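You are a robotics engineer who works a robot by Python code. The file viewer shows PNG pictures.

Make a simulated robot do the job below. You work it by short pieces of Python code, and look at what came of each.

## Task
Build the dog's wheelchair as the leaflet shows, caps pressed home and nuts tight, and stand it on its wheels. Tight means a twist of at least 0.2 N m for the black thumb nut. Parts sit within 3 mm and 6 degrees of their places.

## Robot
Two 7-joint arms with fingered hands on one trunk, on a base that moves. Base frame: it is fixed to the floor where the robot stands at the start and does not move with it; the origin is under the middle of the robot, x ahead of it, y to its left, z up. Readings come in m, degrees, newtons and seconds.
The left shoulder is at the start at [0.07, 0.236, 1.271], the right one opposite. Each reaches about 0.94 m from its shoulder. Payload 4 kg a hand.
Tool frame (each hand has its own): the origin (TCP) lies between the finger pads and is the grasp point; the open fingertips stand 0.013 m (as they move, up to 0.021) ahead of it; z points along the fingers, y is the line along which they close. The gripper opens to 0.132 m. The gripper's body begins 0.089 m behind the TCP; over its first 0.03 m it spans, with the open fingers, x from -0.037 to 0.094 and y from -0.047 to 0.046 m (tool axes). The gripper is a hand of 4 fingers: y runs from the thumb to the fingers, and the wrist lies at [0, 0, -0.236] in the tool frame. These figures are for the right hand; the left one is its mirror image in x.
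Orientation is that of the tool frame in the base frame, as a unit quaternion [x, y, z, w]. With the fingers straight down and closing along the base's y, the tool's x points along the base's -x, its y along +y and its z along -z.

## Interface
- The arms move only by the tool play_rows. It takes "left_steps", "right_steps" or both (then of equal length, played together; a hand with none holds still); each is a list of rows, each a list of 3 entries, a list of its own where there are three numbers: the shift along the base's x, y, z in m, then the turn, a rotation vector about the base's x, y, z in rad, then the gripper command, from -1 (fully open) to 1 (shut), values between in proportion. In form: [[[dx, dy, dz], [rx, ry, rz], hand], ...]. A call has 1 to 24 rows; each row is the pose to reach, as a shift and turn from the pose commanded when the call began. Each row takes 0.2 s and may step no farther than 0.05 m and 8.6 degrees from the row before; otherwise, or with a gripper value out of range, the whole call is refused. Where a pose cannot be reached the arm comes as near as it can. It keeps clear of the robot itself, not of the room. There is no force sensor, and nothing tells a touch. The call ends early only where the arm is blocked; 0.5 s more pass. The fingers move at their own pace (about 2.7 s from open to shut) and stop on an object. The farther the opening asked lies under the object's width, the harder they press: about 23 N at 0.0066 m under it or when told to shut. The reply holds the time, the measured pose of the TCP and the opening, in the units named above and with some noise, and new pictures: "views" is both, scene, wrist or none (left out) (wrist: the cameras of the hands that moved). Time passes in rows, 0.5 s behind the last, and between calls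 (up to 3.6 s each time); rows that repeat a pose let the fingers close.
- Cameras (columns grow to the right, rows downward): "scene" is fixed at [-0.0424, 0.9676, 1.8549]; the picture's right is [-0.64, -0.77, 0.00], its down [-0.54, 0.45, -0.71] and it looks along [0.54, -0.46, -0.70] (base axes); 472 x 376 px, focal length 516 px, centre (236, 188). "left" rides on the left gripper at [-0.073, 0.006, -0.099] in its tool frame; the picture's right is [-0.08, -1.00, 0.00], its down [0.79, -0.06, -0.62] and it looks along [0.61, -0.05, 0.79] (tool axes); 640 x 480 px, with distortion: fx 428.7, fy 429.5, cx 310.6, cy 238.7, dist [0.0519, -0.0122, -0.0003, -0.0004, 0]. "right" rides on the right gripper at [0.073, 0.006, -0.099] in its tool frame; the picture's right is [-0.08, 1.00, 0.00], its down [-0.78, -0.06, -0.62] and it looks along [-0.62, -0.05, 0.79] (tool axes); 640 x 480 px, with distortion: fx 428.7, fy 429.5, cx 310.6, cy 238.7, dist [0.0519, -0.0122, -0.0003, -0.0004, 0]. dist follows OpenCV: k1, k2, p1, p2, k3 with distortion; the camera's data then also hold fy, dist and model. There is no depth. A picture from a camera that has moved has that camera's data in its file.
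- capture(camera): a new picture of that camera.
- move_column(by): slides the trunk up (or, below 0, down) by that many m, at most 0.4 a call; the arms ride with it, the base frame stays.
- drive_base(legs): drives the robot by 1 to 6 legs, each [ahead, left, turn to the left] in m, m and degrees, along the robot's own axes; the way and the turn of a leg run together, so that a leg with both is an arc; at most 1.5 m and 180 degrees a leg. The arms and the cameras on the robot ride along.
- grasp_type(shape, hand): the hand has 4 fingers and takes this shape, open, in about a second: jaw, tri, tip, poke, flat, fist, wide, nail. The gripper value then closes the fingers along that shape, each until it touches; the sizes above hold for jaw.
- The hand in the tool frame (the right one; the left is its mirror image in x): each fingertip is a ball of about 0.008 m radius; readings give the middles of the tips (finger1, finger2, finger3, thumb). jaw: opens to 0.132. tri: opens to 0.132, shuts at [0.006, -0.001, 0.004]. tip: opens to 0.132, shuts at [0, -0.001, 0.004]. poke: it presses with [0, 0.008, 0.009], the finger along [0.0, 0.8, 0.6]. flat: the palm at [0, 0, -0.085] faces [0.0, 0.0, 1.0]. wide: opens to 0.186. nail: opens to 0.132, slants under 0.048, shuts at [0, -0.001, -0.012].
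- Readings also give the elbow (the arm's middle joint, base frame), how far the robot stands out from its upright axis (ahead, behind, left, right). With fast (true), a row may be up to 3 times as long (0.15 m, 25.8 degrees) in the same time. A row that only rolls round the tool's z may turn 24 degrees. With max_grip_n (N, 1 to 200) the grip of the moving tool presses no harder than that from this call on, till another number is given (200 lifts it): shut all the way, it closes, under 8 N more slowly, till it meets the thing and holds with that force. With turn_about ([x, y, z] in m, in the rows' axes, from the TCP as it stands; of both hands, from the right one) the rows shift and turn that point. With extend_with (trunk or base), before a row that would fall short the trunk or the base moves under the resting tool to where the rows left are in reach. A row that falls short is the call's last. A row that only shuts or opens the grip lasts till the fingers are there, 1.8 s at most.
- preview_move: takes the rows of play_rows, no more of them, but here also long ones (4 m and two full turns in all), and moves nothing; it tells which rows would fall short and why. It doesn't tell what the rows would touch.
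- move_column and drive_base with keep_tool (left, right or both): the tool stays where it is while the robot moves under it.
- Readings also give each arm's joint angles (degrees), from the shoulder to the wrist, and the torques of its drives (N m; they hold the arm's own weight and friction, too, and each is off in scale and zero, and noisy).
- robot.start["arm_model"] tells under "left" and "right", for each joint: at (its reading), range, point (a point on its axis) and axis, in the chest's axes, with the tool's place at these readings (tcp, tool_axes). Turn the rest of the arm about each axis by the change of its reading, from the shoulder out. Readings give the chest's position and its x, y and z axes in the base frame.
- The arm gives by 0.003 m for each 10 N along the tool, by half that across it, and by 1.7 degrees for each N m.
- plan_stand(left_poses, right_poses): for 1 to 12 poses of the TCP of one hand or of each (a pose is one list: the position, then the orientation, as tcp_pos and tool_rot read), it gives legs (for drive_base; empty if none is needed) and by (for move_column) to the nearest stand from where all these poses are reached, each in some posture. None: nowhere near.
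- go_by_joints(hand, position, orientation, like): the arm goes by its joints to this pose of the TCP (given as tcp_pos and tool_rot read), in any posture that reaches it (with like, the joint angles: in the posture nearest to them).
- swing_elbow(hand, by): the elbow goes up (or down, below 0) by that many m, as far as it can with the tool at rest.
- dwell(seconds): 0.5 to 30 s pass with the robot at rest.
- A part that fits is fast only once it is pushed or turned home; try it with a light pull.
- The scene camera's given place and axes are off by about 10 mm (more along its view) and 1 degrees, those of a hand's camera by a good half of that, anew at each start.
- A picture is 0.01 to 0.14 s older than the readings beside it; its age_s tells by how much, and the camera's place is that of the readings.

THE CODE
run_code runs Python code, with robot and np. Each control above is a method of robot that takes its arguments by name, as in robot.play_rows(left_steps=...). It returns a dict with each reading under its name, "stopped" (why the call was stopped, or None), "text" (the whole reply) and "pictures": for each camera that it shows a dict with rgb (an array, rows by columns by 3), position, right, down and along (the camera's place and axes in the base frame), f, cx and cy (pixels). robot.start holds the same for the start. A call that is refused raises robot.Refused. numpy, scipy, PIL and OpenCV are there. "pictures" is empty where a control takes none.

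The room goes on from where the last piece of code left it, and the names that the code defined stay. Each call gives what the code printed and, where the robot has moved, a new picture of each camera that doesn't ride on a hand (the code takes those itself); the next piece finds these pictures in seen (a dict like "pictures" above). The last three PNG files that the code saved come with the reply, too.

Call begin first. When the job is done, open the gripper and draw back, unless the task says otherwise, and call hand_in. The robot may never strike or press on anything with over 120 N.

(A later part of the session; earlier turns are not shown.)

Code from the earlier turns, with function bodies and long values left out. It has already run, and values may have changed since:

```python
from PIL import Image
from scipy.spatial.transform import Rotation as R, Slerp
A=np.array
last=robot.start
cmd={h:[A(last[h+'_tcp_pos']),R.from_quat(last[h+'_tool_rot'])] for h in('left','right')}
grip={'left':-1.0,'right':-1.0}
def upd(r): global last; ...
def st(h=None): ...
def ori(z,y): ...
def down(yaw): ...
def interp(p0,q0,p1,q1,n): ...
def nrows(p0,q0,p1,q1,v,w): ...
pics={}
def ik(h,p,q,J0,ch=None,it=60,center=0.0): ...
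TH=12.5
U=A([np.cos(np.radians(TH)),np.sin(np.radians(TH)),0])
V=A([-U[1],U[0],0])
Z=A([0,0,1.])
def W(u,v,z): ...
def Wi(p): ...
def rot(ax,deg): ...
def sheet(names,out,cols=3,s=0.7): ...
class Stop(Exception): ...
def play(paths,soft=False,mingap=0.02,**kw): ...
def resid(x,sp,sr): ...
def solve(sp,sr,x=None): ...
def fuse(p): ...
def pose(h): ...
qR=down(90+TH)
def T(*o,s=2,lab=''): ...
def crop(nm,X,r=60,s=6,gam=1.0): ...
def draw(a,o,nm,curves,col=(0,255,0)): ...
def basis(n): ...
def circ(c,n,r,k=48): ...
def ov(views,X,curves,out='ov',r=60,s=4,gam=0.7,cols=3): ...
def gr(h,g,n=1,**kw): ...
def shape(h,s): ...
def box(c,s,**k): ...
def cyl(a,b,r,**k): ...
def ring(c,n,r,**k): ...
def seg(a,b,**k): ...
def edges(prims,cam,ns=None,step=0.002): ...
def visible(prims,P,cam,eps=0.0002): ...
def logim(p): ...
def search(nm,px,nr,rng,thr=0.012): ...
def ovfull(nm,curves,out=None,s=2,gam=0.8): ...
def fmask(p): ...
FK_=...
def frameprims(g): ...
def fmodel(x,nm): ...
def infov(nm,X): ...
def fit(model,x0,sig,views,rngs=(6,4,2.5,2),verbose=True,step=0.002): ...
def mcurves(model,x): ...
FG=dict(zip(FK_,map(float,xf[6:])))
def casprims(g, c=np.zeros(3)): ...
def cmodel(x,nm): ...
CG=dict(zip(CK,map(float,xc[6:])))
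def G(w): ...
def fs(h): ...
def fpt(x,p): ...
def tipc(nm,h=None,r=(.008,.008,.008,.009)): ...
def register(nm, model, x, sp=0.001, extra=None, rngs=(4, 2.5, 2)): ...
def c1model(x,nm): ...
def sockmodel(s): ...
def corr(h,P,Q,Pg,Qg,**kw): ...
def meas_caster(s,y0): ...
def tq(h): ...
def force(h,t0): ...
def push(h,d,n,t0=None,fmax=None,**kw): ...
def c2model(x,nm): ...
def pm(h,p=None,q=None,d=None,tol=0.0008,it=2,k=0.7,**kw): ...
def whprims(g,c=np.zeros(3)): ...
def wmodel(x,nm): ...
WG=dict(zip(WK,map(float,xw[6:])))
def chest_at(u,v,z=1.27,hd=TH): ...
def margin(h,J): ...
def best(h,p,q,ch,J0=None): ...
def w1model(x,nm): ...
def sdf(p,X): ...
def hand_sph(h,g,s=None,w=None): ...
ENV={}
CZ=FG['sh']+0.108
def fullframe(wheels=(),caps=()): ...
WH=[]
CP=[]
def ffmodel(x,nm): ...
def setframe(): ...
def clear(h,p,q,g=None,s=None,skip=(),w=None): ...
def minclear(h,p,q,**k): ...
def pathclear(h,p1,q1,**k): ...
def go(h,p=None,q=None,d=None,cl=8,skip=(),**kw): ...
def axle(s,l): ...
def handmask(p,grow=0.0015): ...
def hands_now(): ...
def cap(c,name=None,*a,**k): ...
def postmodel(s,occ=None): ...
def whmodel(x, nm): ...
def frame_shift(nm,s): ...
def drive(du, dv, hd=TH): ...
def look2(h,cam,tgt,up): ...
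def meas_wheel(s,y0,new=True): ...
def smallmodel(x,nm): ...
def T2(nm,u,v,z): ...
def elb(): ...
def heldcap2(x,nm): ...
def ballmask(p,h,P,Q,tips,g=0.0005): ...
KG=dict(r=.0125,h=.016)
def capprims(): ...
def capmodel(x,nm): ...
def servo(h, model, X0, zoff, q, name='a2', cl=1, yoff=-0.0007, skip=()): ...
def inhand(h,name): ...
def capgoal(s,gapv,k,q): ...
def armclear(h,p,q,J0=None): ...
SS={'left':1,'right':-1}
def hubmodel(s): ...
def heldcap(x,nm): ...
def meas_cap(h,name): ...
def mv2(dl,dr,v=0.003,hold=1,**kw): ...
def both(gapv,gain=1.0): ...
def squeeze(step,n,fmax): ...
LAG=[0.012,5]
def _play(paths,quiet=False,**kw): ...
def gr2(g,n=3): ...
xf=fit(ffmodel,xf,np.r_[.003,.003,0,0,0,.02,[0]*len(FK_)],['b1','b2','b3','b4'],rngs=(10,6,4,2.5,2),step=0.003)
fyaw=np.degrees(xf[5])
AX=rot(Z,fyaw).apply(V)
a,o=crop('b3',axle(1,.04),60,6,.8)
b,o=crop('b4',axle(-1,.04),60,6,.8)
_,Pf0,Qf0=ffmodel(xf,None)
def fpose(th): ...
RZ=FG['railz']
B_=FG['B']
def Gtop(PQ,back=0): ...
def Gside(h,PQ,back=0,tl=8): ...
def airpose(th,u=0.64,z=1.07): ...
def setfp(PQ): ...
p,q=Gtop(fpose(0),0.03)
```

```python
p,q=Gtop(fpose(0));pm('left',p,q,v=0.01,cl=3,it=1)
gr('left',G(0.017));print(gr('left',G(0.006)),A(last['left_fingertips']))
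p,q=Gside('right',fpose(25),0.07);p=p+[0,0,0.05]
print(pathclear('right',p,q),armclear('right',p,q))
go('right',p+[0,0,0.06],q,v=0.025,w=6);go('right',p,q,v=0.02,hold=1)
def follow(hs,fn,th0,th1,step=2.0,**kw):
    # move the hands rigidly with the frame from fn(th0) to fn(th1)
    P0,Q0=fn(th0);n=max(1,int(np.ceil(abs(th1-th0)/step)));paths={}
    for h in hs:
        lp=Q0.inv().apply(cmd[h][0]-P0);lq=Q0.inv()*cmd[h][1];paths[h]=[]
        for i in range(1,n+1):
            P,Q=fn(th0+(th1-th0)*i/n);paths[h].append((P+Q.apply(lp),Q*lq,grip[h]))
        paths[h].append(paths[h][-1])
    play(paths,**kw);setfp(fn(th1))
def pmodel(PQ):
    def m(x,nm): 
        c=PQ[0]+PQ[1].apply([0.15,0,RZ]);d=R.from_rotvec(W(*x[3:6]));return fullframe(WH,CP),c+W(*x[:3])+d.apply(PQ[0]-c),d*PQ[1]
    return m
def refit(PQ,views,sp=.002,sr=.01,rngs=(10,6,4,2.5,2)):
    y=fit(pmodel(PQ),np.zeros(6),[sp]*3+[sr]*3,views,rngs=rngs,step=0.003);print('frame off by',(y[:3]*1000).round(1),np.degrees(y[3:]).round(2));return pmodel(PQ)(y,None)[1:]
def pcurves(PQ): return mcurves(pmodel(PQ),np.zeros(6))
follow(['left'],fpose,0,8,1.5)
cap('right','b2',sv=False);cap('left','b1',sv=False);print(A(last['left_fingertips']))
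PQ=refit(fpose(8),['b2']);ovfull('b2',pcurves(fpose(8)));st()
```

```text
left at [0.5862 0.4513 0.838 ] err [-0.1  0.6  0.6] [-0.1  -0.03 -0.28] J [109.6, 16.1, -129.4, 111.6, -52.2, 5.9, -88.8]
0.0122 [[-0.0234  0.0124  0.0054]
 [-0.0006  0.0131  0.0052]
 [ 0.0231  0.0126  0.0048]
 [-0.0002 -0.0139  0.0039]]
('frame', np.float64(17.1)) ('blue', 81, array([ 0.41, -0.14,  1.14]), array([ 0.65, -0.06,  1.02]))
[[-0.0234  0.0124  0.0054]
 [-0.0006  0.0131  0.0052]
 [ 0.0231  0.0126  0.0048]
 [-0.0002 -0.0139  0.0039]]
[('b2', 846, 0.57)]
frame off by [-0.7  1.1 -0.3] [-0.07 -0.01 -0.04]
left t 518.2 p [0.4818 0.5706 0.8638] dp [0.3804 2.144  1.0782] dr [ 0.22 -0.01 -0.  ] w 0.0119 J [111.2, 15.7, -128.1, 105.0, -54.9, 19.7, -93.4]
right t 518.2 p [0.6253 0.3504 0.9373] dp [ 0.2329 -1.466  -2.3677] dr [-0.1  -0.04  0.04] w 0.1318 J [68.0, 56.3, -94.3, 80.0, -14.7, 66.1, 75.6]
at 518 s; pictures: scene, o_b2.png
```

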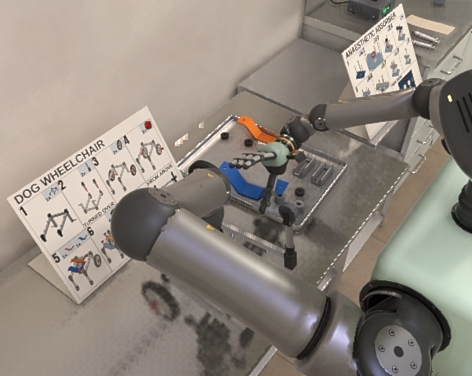

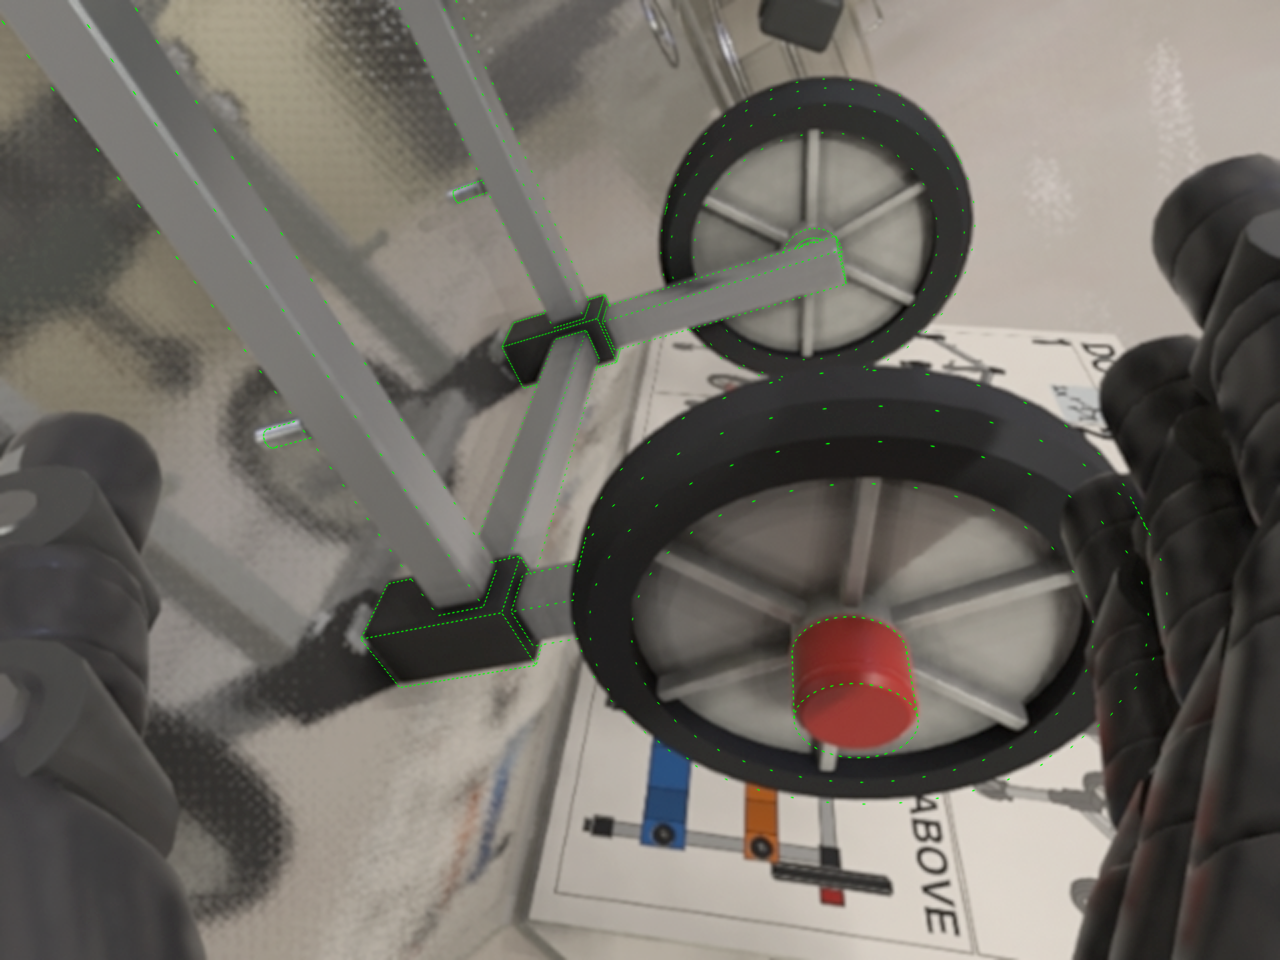

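```python
gr('right',G(0.034))
follow(['left'],fpose,8,25,1.5)
cap('right','b2',sv=False)
PQ=refit(fpose(25),['b2']);setfp(PQ);st('left')
p,q=Gside('right',PQ,0.045);print(pathclear('right',p,q),armclear('right',p,q))
pm('right',p,q,v=0.015,it=1)
cap('right','b2',sv=False);PQ=refit(PQ,['b2'],.001,.003);ovfull('b2',pcurves(PQ)('b2')+tipc('b2'));elb()
```

```text
[('b2', 635, 0.51)]
frame off by [ 0.1  0.8 -0.1] [-0.1  -0.17  0.01]
left t 524.6 p [0.5069 0.5759 0.9108] dp [ 0.5598  1.5864 -1.0683] dr [-0.08 -0.02 -0.26] w 0.012 J [110.7, 8.4, -130.2, 82.5, -64.8, 48.5, -110.9]
('tray', np.float64(17.1)) ('blue', 31, array([ 0.42, -0.12,  1.11]), array([ 0.65, -0.03,  0.97]))
right at [0.6851 0.2336 0.8863] err [ 0.4 -0.1 -0.3] [-0.07  0.12  0.01] J [63.0, 50.7, -94.8, 74.9, -12.6, 64.9, 72.5]
[('b2', 499, 0.54)]
frame off by [-0.3  0.6 -0.8] [ 0.02 -0.16  0.09]
left elbow [0.5347 0.6314 1.329 ]
right elbow [ 0.4186 -0.1185  1.111 ]
at 526 s; pictures: scene, o_b2.png
```

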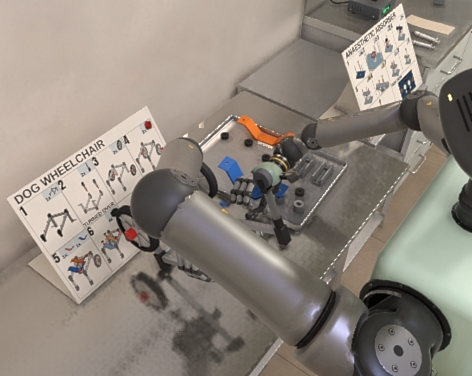

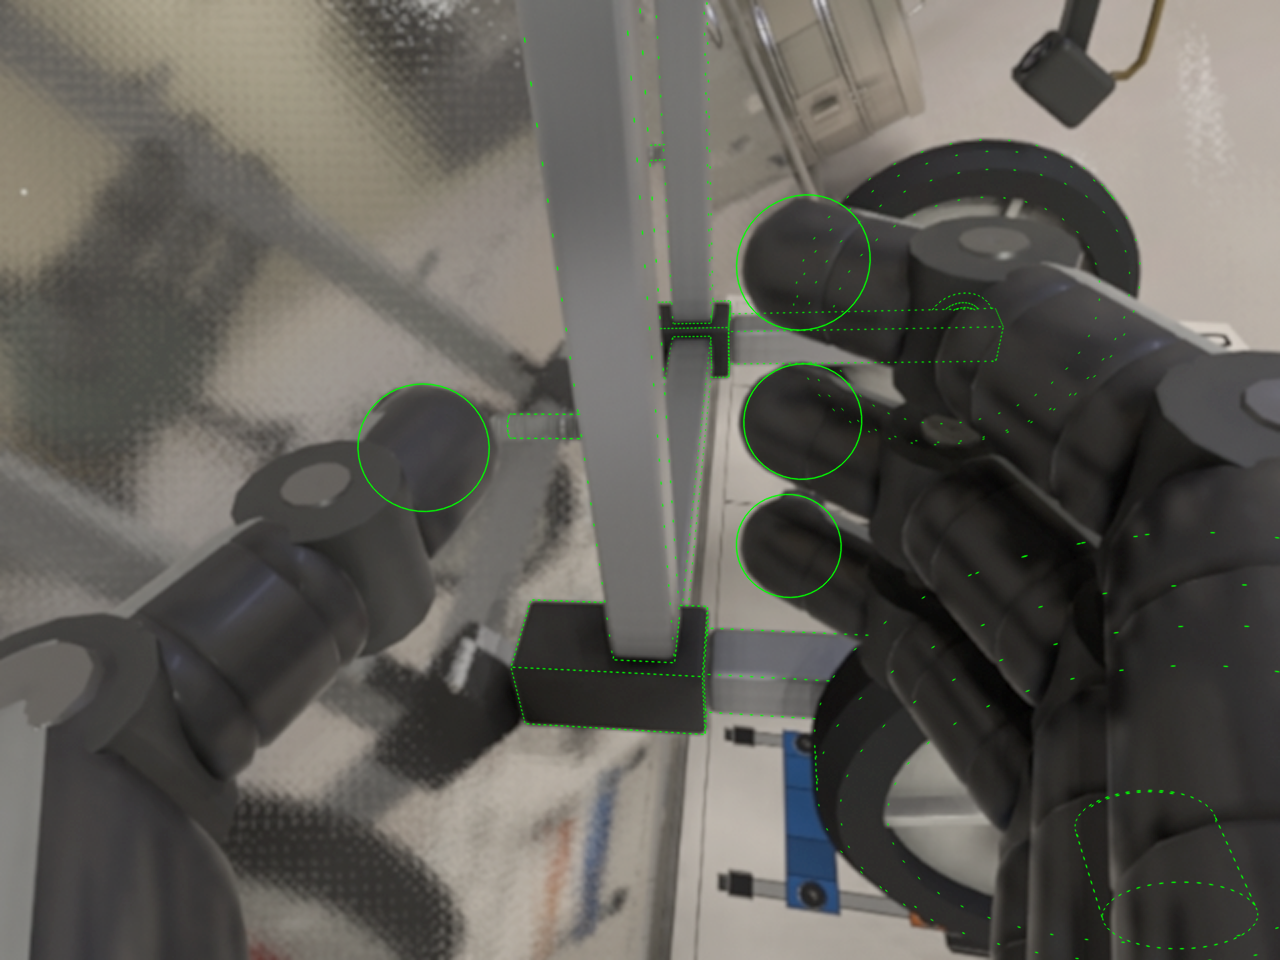

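```python
setfp(PQ)
p,q=Gside('right',PQ);pm('right',p,q,v=0.008,cl=3,it=1)
gr('right',G(0.017));print(gr('right',G(0.004)),A(last['right_fingertips']))
cap('right','b2',sv=False);PQ=refit(PQ,['b2'],.001,.003)
gr('left',G(0.017));gr('left',G(0.034))
print(A(last['right_fingertips']))
cap('right','b2',sv=False);cap('left','b1',sv=False);PQ=refit(PQ,['b2','b1'],.002,.01);setfp(PQ)
ovfull('b2',pcurves(PQ)('b2')+tipc('b2'));st()
```

```text
right at [0.6816 0.2787 0.8804] err [ 0.3 -0.1  0.4] [-0.13 -0.25 -0.12] J [61.4, 47.8, -93.2, 77.5, -12.4, 59.1, 72.4]
0.0136 [[ 0.0233  0.0134  0.0045]
 [ 0.0001  0.0124  0.0056]
 [-0.0231  0.0131  0.0057]
 [ 0.0002 -0.0154  0.0029]]
[('b2', 299, 0.43)]
frame off by [ 0.1 -0.1  0.2] [ 0.01 -0.05  0.  ]
[[ 0.023   0.0118  0.0037]
 [ 0.      0.0134  0.0038]
 [-0.0231  0.0131  0.0057]
 [ 0.0002 -0.0154  0.0029]]
[('b2', 298, 0.68), ('b1', 159, 0.83)]
frame off by [-1.2  0.1 -0.8] [-0.53 -1.29  0.44]
left t 534.3 p [0.5069 0.5761 0.9087] dp [ 0.5598  1.7864 -3.1683] dr [-0.21  0.08 -0.24] w 0.0343 J [110.6, 8.5, -130.2, 82.6, -64.7, 48.4, -110.8]
right t 534.3 p [0.6055 0.4201 0.8794] dp [ 0.6493  0.3947 -0.6588] dr [-0.01 -0.54 -0.16] w 0.0136 J [61.3, 47.8, -93.2, 77.5, -12.3, 58.9, 72.3]
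at 534 s; pictures: scene, o_b2.png
```

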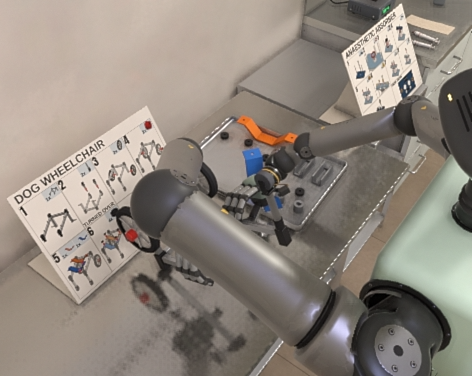

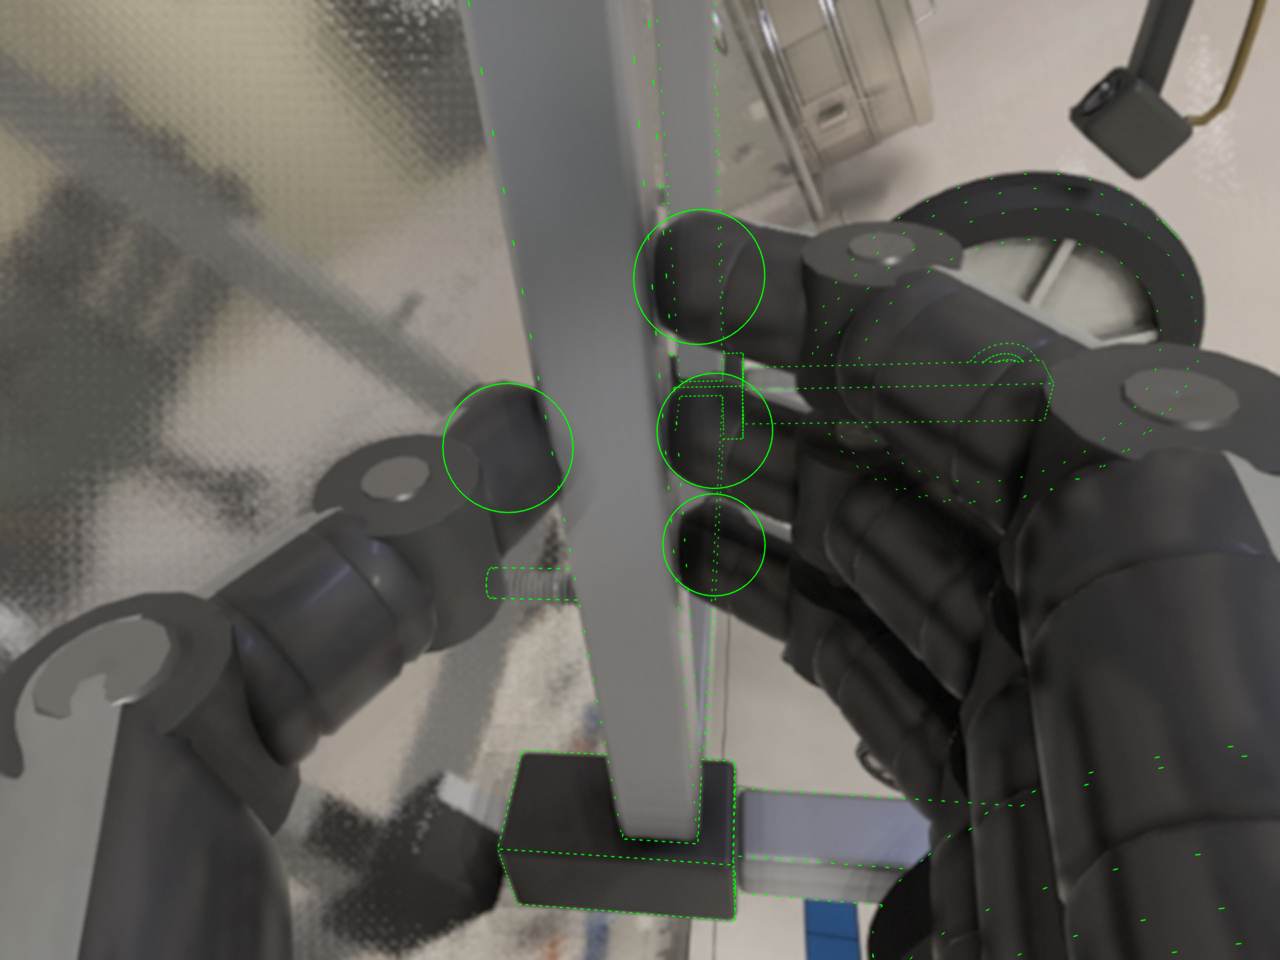

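```python
fs('left')
go('left',d=-cmd['left'][1].apply([0,0,0.035]),v=0.008,cl=2)
go('left',d=W(0,0.16,0.0),v=0.02,cl=5)
go('left',W(0.62,0.66,1.02),down(100+TH),v=0.03,w=6)
go('left',q=down(185+TH),w=7);go('left',q=rot(U,-25)*down(255+TH),w=7)
p,q=Gside('left',PQ,0.09)
go('left',p+[0,0,0.04],q,v=0.03,w=6)
p,q=Gside('left',PQ,0.045);print(pathclear('left',p,q),armclear('left',p,q))
pm('left',p,q,v=0.015,it=1)
cap('left','b1',sv=False);cap('right','b2',sv=False);PQ=refit(PQ,['b1','b2'],.002,.01);setfp(PQ);ovfull('b1',pcurves(PQ)('b1')+tipc('b1'));elb()
```

```text
('table', np.float64(29.9)) ('table', 60, array([0.41, 0.85, 1.1 ]), array([0.64, 0.77, 0.97]))
left at [0.6783 0.5007 0.8841] err [-0.3 -0.6  0.3] [-0.01  0.06 -0.11] J [58.5, 51.8, -88.7, 76.7, -16.9, 62.4, 67.5]
[('b1', 488, 0.59), ('b2', 297, 0.48)]
frame off by [ 1.   0.7 -1.1] [ 0.07 -0.22  0.02]
left elbow [0.4067 0.8527 1.106 ]
right elbow [ 0.4284 -0.0989  1.1013]
at 551 s; pictures: scene, o_b1.png
```

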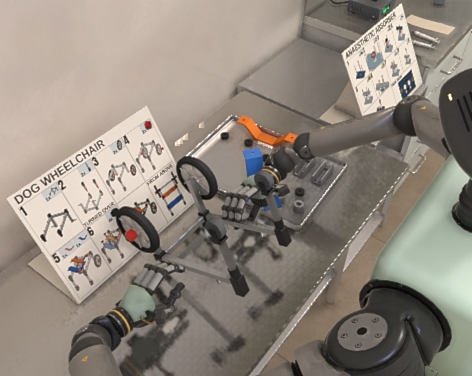

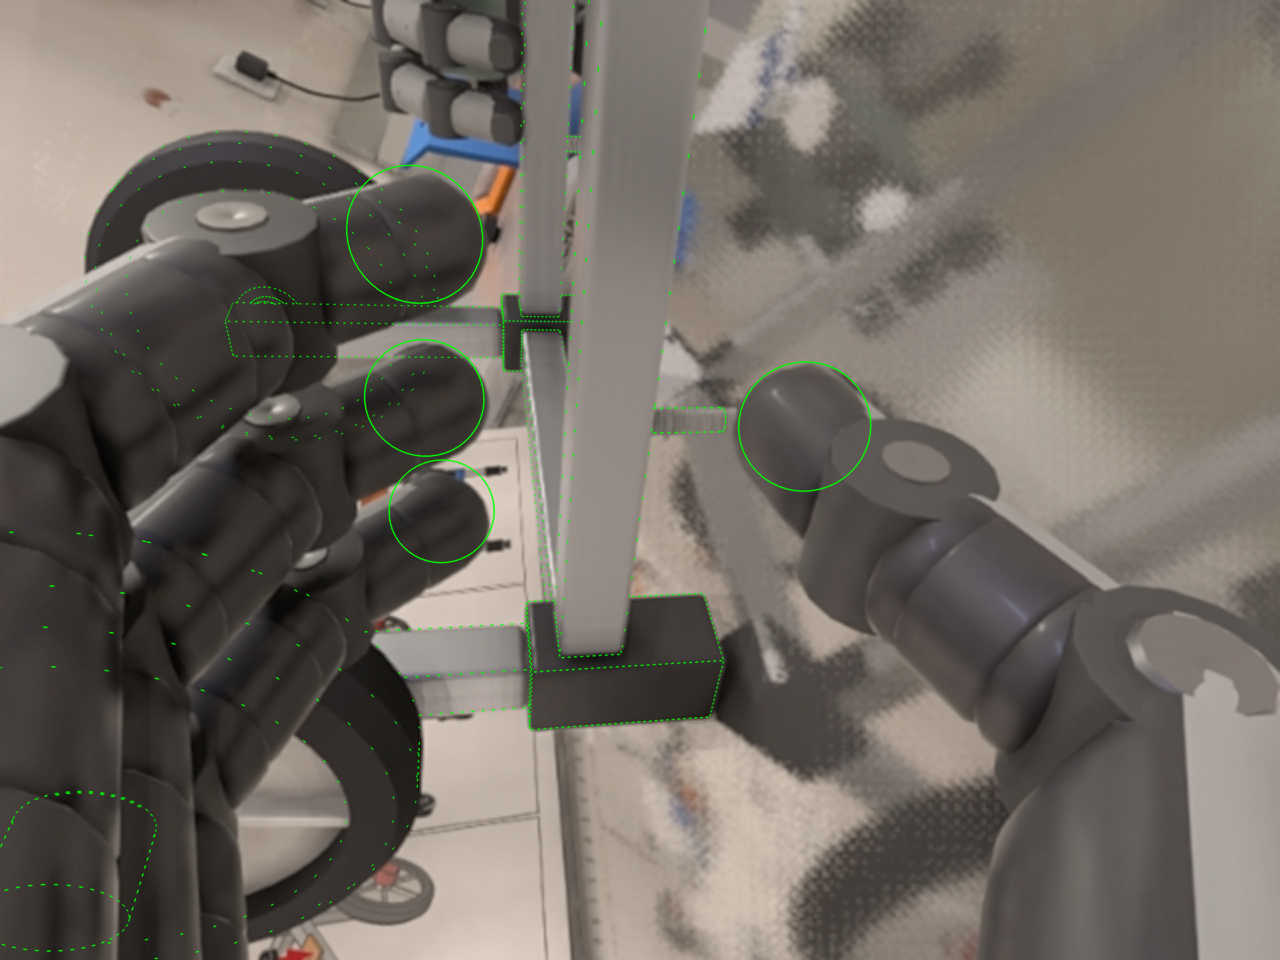

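```python
p,q=Gside('left',PQ);pm('left',p-AX*0.0005,q,v=0.008,cl=3,it=1)
gr('left',G(0.017));print(gr('left',G(0.004)),A(last['left_fingertips']))
def carry(PQa,PQb,v=0.012,w=4,hs=('left','right'),hold=1):
    ca,cb=[P+Q.apply([0.15,0,RZ]) for P,Q in(PQa,PQb)];n=nrows(ca,PQa[1],cb,PQb[1],v,w);way=interp(ca,PQa[1],cb,PQb[1],n);paths={}
    for h in hs:
        lp=PQa[1].inv().apply(cmd[h][0]-ca);lq=PQa[1].inv()*cmd[h][1]
        paths[h]=[(c+Q.apply(lp),Q*lq,grip[h]) for c,Q in way];paths[h]+=[paths[h][-1]]*hold
    if len(hs)==2:
        r=robot.preview_move(**{h+'_steps':[[list(map(float,p-cmd[h][0])),list(map(float,(q*cmd[h][1].inv()).as_rotvec())),float(g)] for p,q,g in paths[h][::max(1,n//8)]+paths[h][-1:]] for h in hs})
        if 'short' in r['text']: raise Stop(r['text'][:400])
    play(paths);setfp(PQb);return PQb
def check(PQ):
    cap('left','b1',sv=False);cap('right','b2',sv=False);P2=refit(PQ,['b1','b2'],.003,.02)
    for h,n in(('left','b1'),('right','b2')):
        P,Q=pics[n]['pose'];t=P2[1].inv().apply(P+Q.apply(pics[n]['tips'])-P2[0])-[0,SS[h]*B_,RZ];print(h,'tips on rail (x,y,z mm)',(t*1000).round(0).tolist(),last[h+'_gripper_width'])
    return P2
mv2(-AX*0.001,AX*0.001)
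PQc=carry(PQ,(PQ[0]+W(-0.01,0,0.03),PQ[1]),v=0.005)
P2=check(PQc)
```

```text
left at [0.6782 0.456  0.8768] err [ 0.2 -0.8 -0.7] [ 0.33 -0.2   0.36] J [58.7, 49.1, -90.6, 79.8, -11.8, 56.4, 71.1]
0.0147 [[-0.0234  0.0152  0.0045]
 [ 0.0007  0.0136  0.004 ]
 [ 0.0232  0.0143  0.0056]
 [-0.0003 -0.0141  0.0031]]
[('b1', 162, 1.02), ('b2', 150, 0.86)]
frame off by [ 1.9  0.3 -1.1] [0.14 0.82 0.04]
left tips on rail (x,y,z mm) [[126.0, -4.0, 14.0], [150.0, -3.0, 12.0], [173.0, -3.0, 11.0], [150.0, 2.0, -17.0]] 0.0148
right tips on rail (x,y,z mm) [[126.0, 3.0, 15.0], [148.0, 3.0, 14.0], [170.0, 2.0, 12.0], [147.0, -2.0, -16.0]] 0.0134
at 560 s; pictures: scene
```

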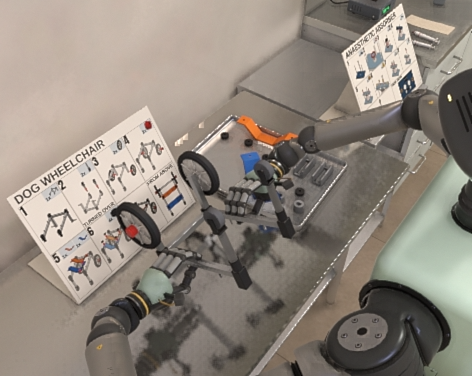

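```python
cur=carry(PQc,airpose(20,0.645,1.07),v=0.015)
for th in(-20,-55,-90):
    cur=carry(cur,airpose(th,0.645,1.07),w=3.5)
    P2=check(cur);elb()
    if min(last['left_gripper_width'],last['right_gripper_width'])<0.009: raise Stop('grip')
cap('scene','s1',2.5)
```

```text
[('b1', 254, 0.68), ('b2', 261, 0.83)]
frame off by [2.1 0.4 0.5] [0.41 1.07 0.  ]
left tips on rail (x,y,z mm) [[124.0, -5.0, 13.0], [148.0, -4.0, 14.0], [170.0, -4.0, 14.0], [147.0, 1.0, -15.0]] 0.0147
right tips on rail (x,y,z mm) [[125.0, 0.0, 14.0], [148.0, 1.0, 13.0], [172.0, 1.0, 13.0], [148.0, -4.0, -16.0]] 0.0136
left elbow [0.3546 0.9117 1.1757]
right elbow [ 0.3606 -0.1762  1.1821]
[('b1', 253, 0.88), ('b2', 262, 0.98)]
frame off by [1.8 1.2 1.1] [ 0.51 -1.37  0.25]
left tips on rail (x,y,z mm) [[125.0, -6.0, 13.0], [148.0, -5.0, 13.0], [171.0, -6.0, 14.0], [147.0, 0.0, -16.0]] 0.0148
right tips on rail (x,y,z mm) [[126.0, -0.0, 14.0], [148.0, 0.0, 13.0], [171.0, 1.0, 14.0], [146.0, -5.0, -15.0]] 0.0127
left elbow [0.3437 0.9154 1.17  ]
right elbow [ 0.3508 -0.1816  1.1776]
[('b1', 162, 0.92), ('b2', 170, 0.93)]
frame off by [-0.   0.3  0.1] [-0.26 -0.06 -0.08]
left tips on rail (x,y,z mm) [[126.0, -5.0, 11.0], [148.0, -4.0, 12.0], [172.0, -6.0, 14.0], [149.0, 1.0, -16.0]] 0.0149
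right tips on rail (x,y,z mm) [[126.0, 2.0, 10.0], [149.0, 2.0, 11.0], [171.0, 3.0, 13.0], [148.0, -3.0, -18.0]] 0.0131
left elbow [0.3438 0.9165 1.1689]
right elbow [ 0.3529 -0.1786  1.1746]
at 571 s; pictures: scene, s1.png
```

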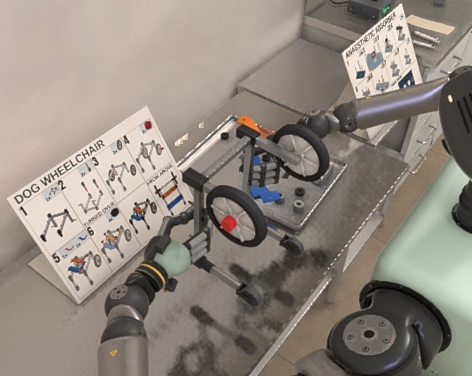

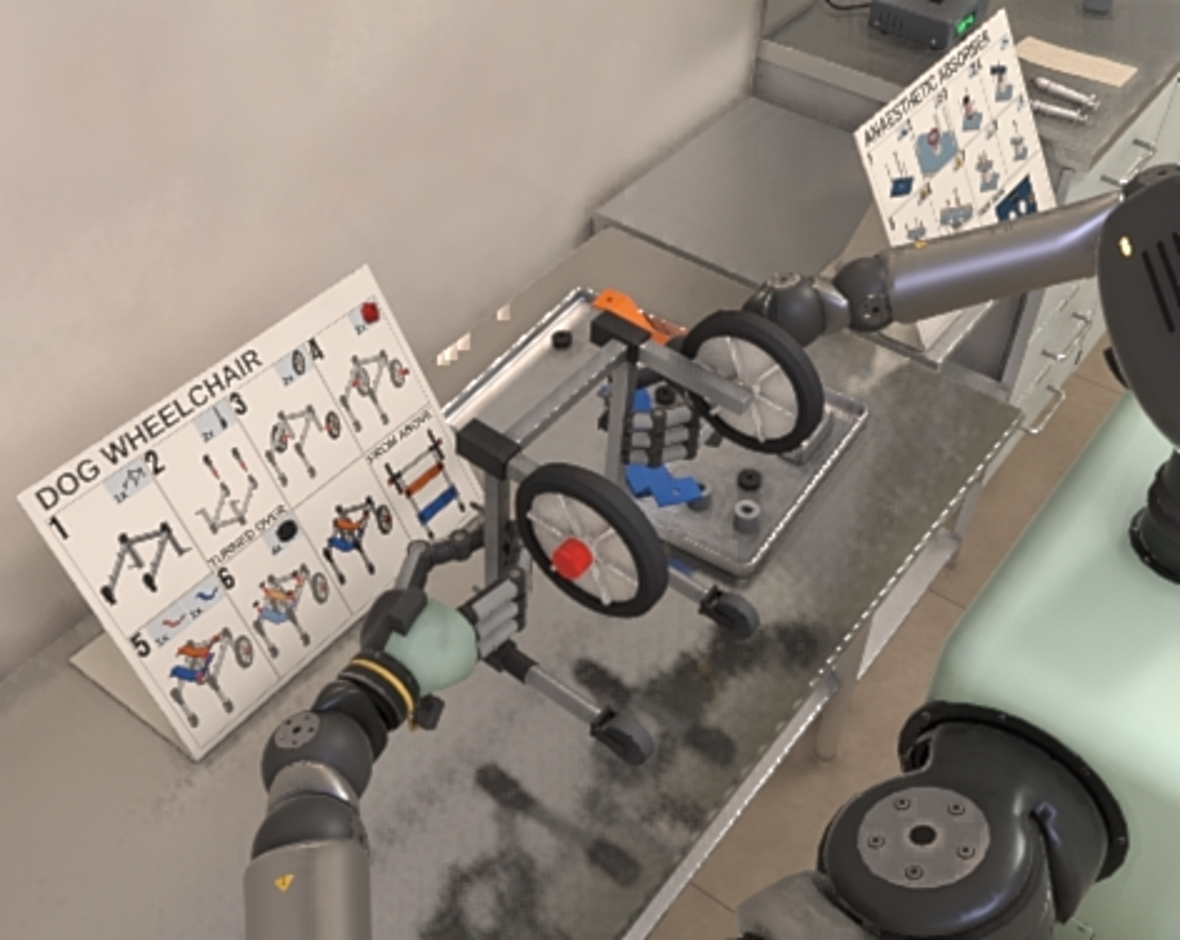

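```python
mv2(AX*0.0015,-AX*0.0005)
for th in(-125,-155,-180):
    cur=carry(cur,airpose(th,0.645,1.07),w=3.5)
    P2=check(cur)
    if min(last['left_gripper_width'],last['right_gripper_width'])<0.009: raise Stop('grip')
elb();st();cap('scene','s1',2.5)
ovfull('b1',pcurves(P2));ovfull('b2',pcurves(P2))
```

```text
[('b1', 168, 1.05), ('b2', 159, 0.97)]
frame off by [-0.1  1.1 -0.2] [-0.21  0.16 -0.37]
left tips on rail (x,y,z mm) [[127.0, -5.0, 14.0], [149.0, -5.0, 15.0], [173.0, -6.0, 15.0], [150.0, 1.0, -15.0]] 0.0144
right tips on rail (x,y,z mm) [[125.0, 0.0, 11.0], [148.0, 2.0, 12.0], [170.0, 1.0, 13.0], [147.0, -5.0, -17.0]] 0.0131
[('b1', 182, 1.01), ('b2', 238, 0.82)]
frame off by [ 0.1  0.6 -0.3] [-0.41 -1.32 -0.32]
left tips on rail (x,y,z mm) [[128.0, -4.0, 14.0], [150.0, -4.0, 15.0], [174.0, -5.0, 14.0], [150.0, 2.0, -13.0]] 0.0143
right tips on rail (x,y,z mm) [[125.0, 1.0, 11.0], [148.0, 3.0, 12.0], [171.0, 2.0, 13.0], [146.0, -4.0, -17.0]] 0.013
[('b1', 253, 0.4), ('b2', 256, 0.5)]
frame off by [ 0.5  0.6 -1.6] [-0.31 -1.25  0.11]
left tips on rail (x,y,z mm) [[128.0, -5.0, 14.0], [150.0, -5.0, 14.0], [174.0, -5.0, 13.0], [150.0, 1.0, -14.0]] 0.0142
right tips on rail (x,y,z mm) [[125.0, 1.0, 14.0], [149.0, 2.0, 13.0], [171.0, 2.0, 14.0], [148.0, -4.0, -15.0]] 0.0129
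left elbow [0.3808 0.8964 1.164 ]
right elbow [ 0.3848 -0.1596  1.1759]
left t 578.9 p [0.5314 0.5824 1.0682] dp [ 1.2532 -1.1291 -0.7391] dr [ 0.15  0.28 -0.22] w 0.0142 J [73.0, 62.4, -101.6, 103.8, 19.9, 50.6, -102.2]
right t 578.9 p [0.572  0.4092 1.0674] dp [ 0.2764 -1.2092 -0.9926] dr [-0.09  0.17  0.03] w 0.0129 J [77.6, 61.8, -107.5, 102.1, 23.7, 52.4, -98.0]
at 579 s; pictures: scene, s1.png, o_b1.png, o_b2.png
```

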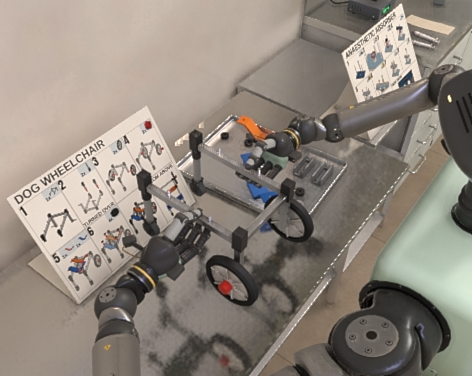

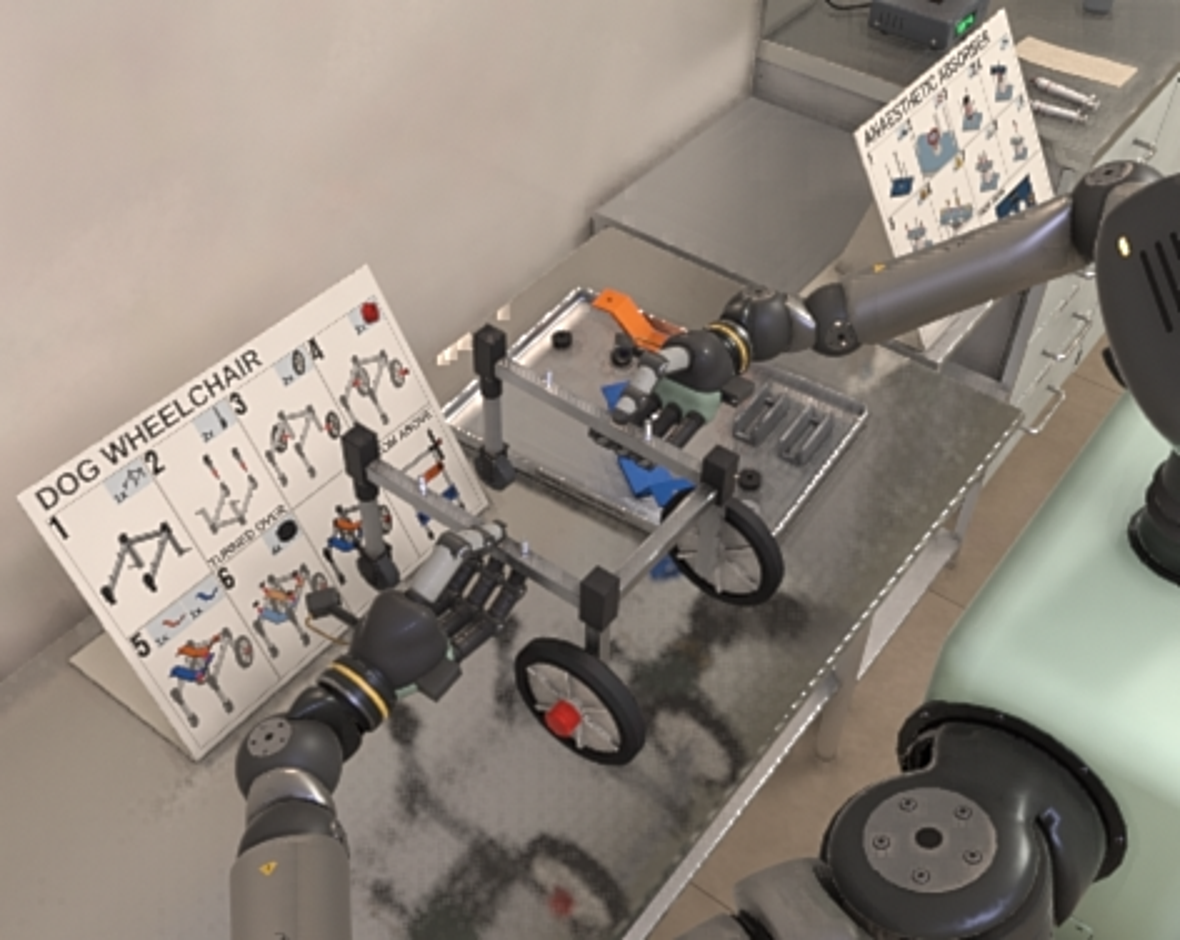

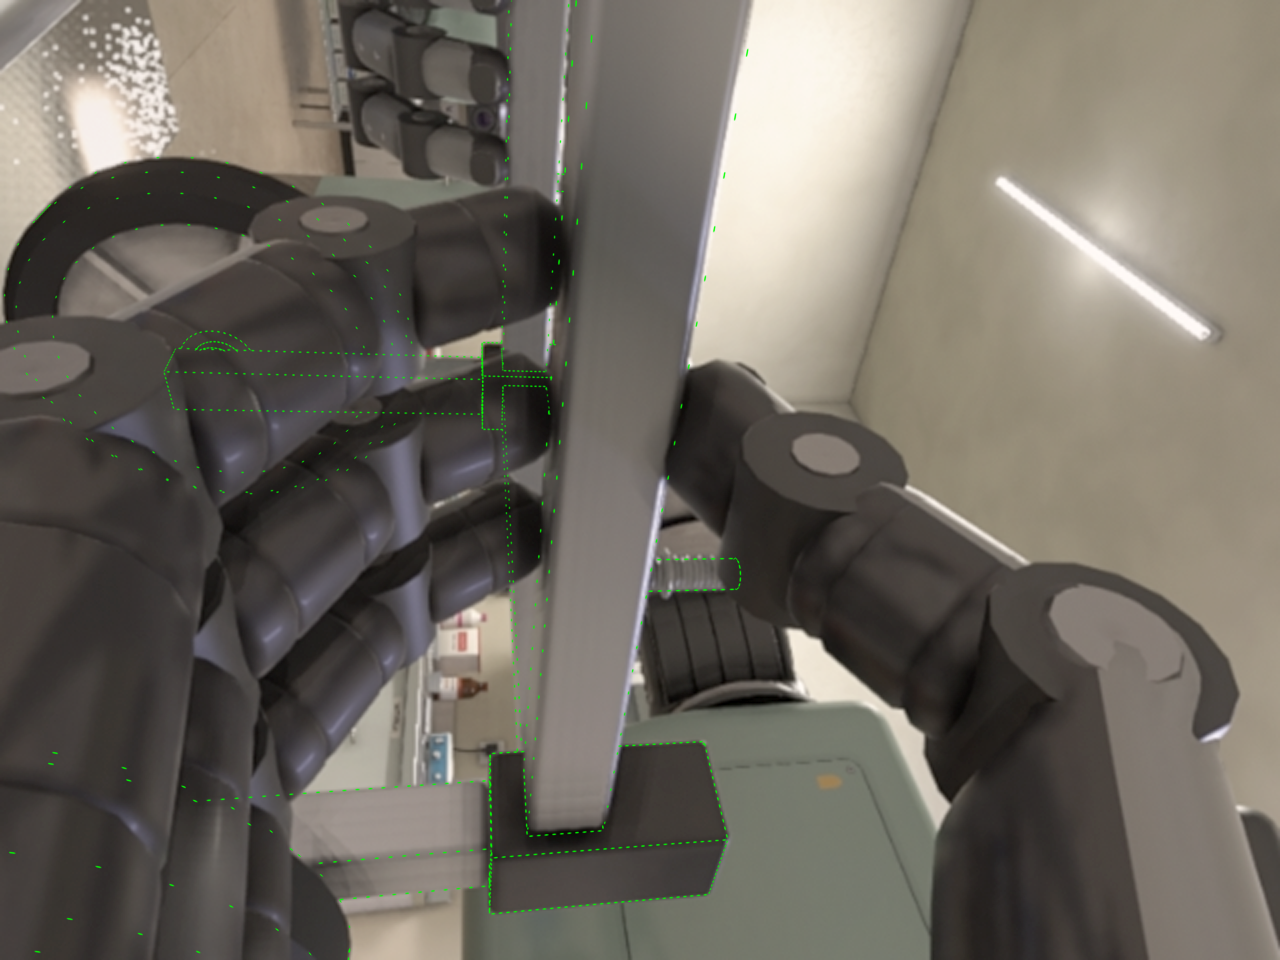

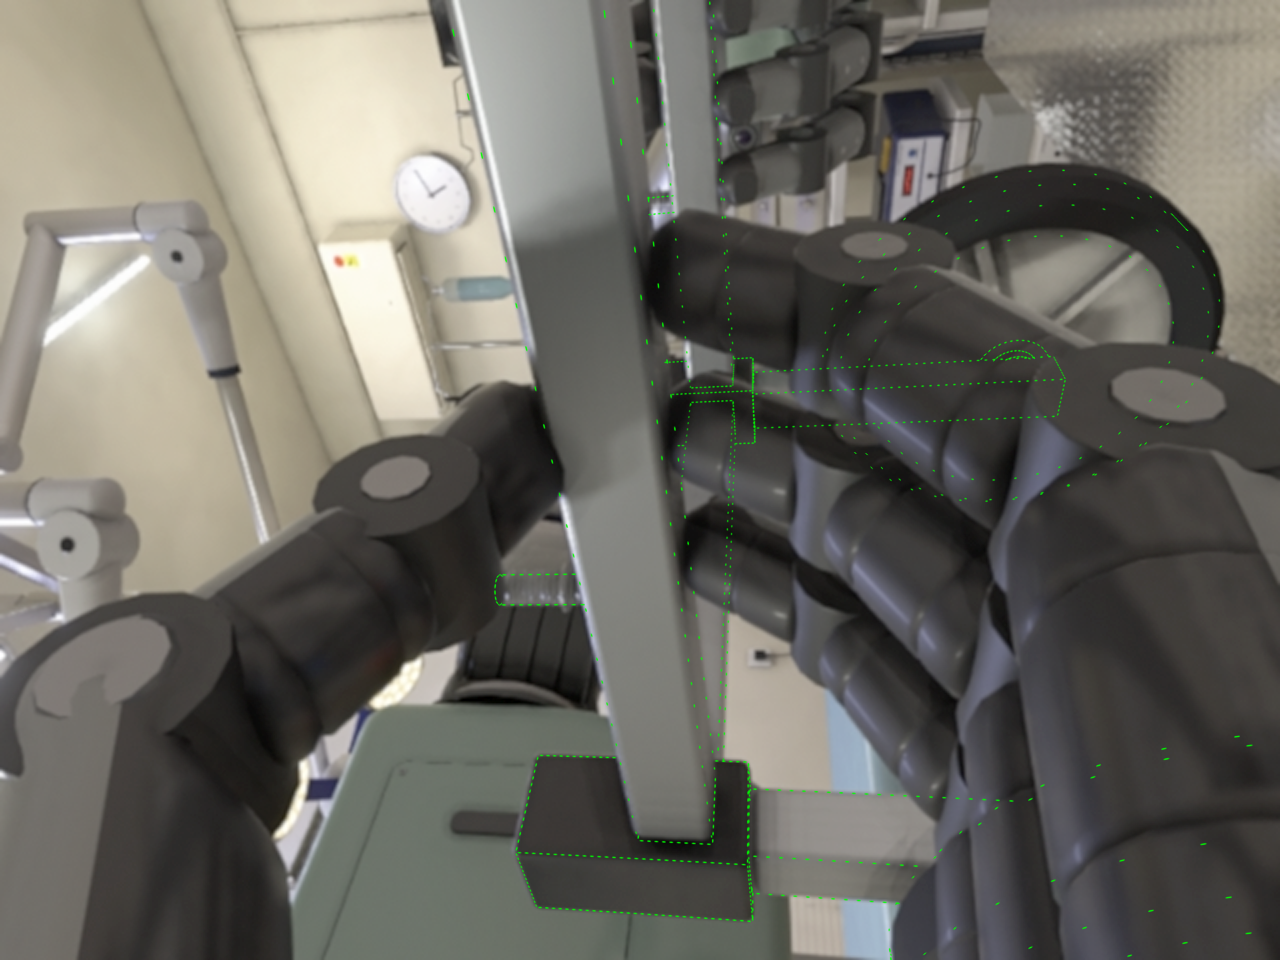

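```python
goal=airpose(-180,0.65,0.982)
cur=carry(P2,goal,v=0.01,w=1)
P2=check(cur)
def lows(PQ):
    P,Q=PQ;o=[]
    for s in(-1,1):
        o+=[(P+Q.apply([FG['L'],s*(B_+.0225),FG['axz']]))[2]-WG['R'],(P+Q.apply([0,s*B_,CZ]))[2]-CG['wr']]
    return ((A(o)-0.8017)*1000).round(1)
print('heights over table (wheel R, caster R, wheel L, caster L)',lows(P2))
cur=carry(P2,airpose(-180,0.65,0.974),v=0.003,w=1)
P2=check(cur);print(lows(P2))
T0={h:tq(h) for h in('left','right')}
for i in range(4):
    mv2(A([0,0,-0.0015]),A([0,0,-0.0015]),hold=0);print(i,[(h,round(pose(h)[0][2],4),force(h,T0[h]).round(1)) for h in T0])
P2=check(P2);print(lows(P2))
```

```text
[('b1', 262, 0.56), ('b2', 261, 0.54)]
frame off by [-0.7 -0.6  0.1] [-0.31 -0.19 -0.52]
left tips on rail (x,y,z mm) [[127.0, -4.0, 14.0], [150.0, -4.0, 13.0], [174.0, -5.0, 13.0], [150.0, 1.0, -14.0]] 0.0141
right tips on rail (x,y,z mm) [[125.0, 2.0, 14.0], [149.0, 2.0, 13.0], [172.0, 1.0, 13.0], [148.0, -4.0, -15.0]] 0.0127
heights over table (wheel R, caster R, wheel L, caster L) [11.8 11.9 10.6 10.9]
[('b1', 257, 0.56), ('b2', 268, 0.71)]
frame off by [ 1.7  0.2 -0.4] [-0.26  0.15  0.01]
left tips on rail (x,y,z mm) [[128.0, -5.0, 14.0], [151.0, -4.0, 14.0], [174.0, -5.0, 13.0], [151.0, 1.0, -14.0]] 0.0141
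right tips on rail (x,y,z mm) [[125.0, 2.0, 14.0], [149.0, 2.0, 13.0], [172.0, 2.0, 13.0], [148.0, -4.0, -15.0]] 0.0127
[3.8 2.5 2.8 1.7]
0 [('left', np.float64(0.973), array([-0.8,  1.2,  1.3])), ('right', np.float64(0.971), array([-0.2,  2.1, -0.1]))]
1 [('left', np.float64(0.9726), array([-0.4,  1.9,  1.1])), ('right', np.float64(0.9704), array([-0.1,  1.1, -0.3]))]
2 [('left', np.float64(0.9714), array([ 0.2,  0.2, -0.1])), ('right', np.float64(0.969), array([-0.5,  1.2, -0.5]))]
3 [('left', np.float64(0.97), array([-1.7,  1.3, -0.9])), ('right', np.float64(0.9685), array([ 0.8,  2.7, -3.4]))]
[('b1', 239, 0.65), ('b2', 272, 0.63)]
frame off by [-2.1  0.7 -2.1] [ 0.12 -1.37 -0.14]
left tips on rail (x,y,z mm) [[128.0, -5.0, 16.0], [151.0, -5.0, 15.0], [174.0, -6.0, 14.0], [150.0, 1.0, -13.0]] 0.0139
right tips on rail (x,y,z mm) [[126.0, 1.0, 16.0], [149.0, 1.0, 15.0], [172.0, 2.0, 15.0], [147.0, -4.0, -13.0]] 0.0128
[-0.9  3.9 -1.5  3.4]
at 585 s; pictures: scene
```

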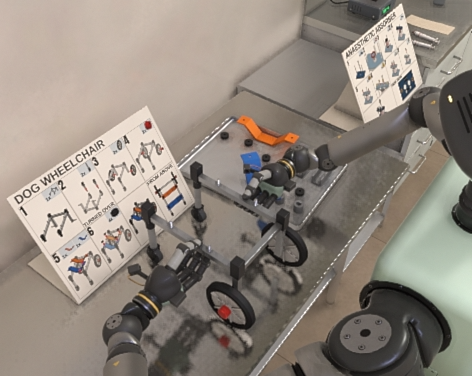

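```python
mv2(AX*0.001+[0,0,0.0005],-AX*0.0005+[0,0,0.001])
gr2(G(0.013),2);gr2(G(0.018),2);gr2(G(0.034),2)
Pa=check(airpose(-180,0.65,0.9707));print(lows(Pa))
upd(robot.dwell(seconds=3))
Pb=check(Pa);print(Wi(Pb[0]-Pa[0])*1000)
setfp(Pb)
mv2(-cmd['left'][1].apply([0,0,0.06]),-cmd['right'][1].apply([0,0,0.06]),v=0.01)
fs('left');fs('right')
cap('left','b1',sv=False);cap('right','b2',sv=False);PQ=refit(Pb,['b1','b2']);print(lows(PQ));setfp(PQ)
cap('scene','s1',2.5)
```

```text
[('b1', 408, 0.64), ('b2', 415, 0.7)]
frame off by [ 0.5  0.8 -1.4] [-0.17 -0.2  -0.3 ]
left tips on rail (x,y,z mm) [[128.0, -5.0, 25.0], [151.0, -4.0, 24.0], [175.0, -4.0, 23.0], [150.0, 3.0, -27.0]] 0.0345
right tips on rail (x,y,z mm) [[127.0, 3.0, 26.0], [151.0, 3.0, 25.0], [173.0, 3.0, 24.0], [148.0, -6.0, -25.0]] 0.0345
[-1.3 -1.1 -2.  -1.7]
[('b1', 406, 0.6), ('b2', 410, 0.71)]
frame off by [-0.  0.  0.] [-0.02  0.   -0.01]
left tips on rail (x,y,z mm) [[128.0, -5.0, 25.0], [151.0, -4.0, 24.0], [175.0, -4.0, 23.0], [150.0, 3.0, -27.0]] 0.0345
right tips on rail (x,y,z mm) [[127.0, 3.0, 26.0], [151.0, 3.0, 25.0], [173.0, 3.0, 24.0], [148.0, -6.0, -25.0]] 0.0345
[-0.0261 -0.0064 -0.0044]
[('b1', 471, 0.63), ('b2', 470, 0.56)]
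frame off by [-0.5 -0.3  0. ] [0.2  0.1  0.03]
[-1.5 -1.6 -1.5 -1.6]
at 596 s; pictures: scene, s1.png
```

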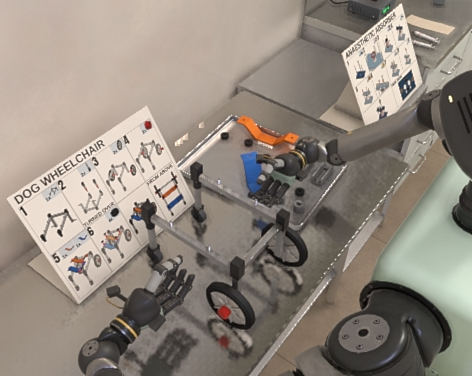

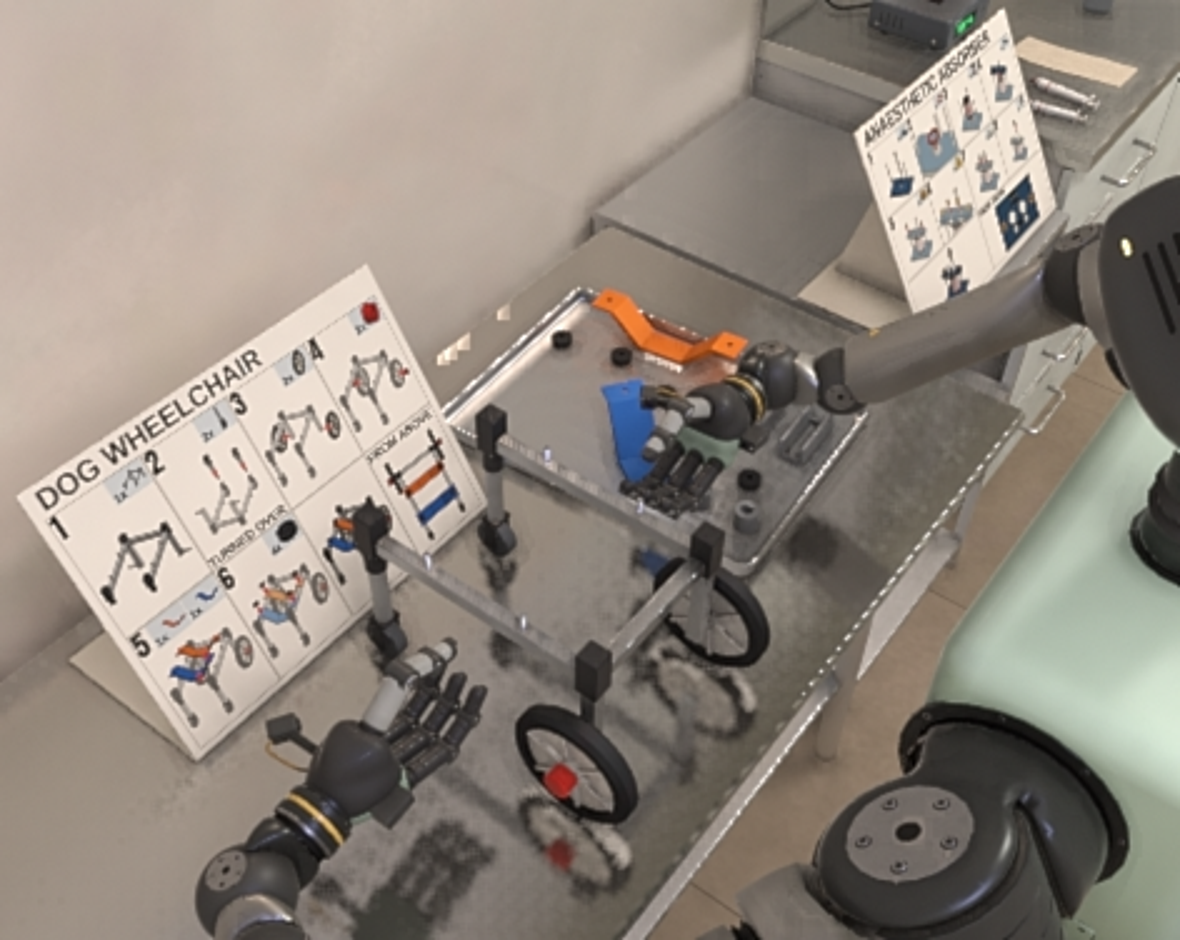

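```python
import inspect, time
st()
print(list(ENV.keys()))
cap('scene','s200',2)
cap('right','r200',2)
cap('left','l200',2)
```

```text
left t 595.5 p [0.5217 0.6442 0.9627] dp [0.3305 0.6394 0.0533] dr [ 0.01  0.01 -0.06] w 0.0345 J [60.0, 59.6, -100.0, 87.7, 26.6, 63.8, -103.9]
right t 595.5 p [0.591  0.3538 0.9595] dp [ 0.4724 -0.4925 -0.4995] dr [-0.03  0.05  0.04] w 0.0345 J [60.7, 57.2, -102.4, 83.5, 33.0, 66.8, -97.2]
['table', 'wall', 'leaflet', 'tray', 'blue', 'orange', 'frame', 'racks', 'stands', 'nut0', 'nut1', 'nut2', 'nut3']
at 596 s; pictures: s200.png, r200.png, l200.png
```

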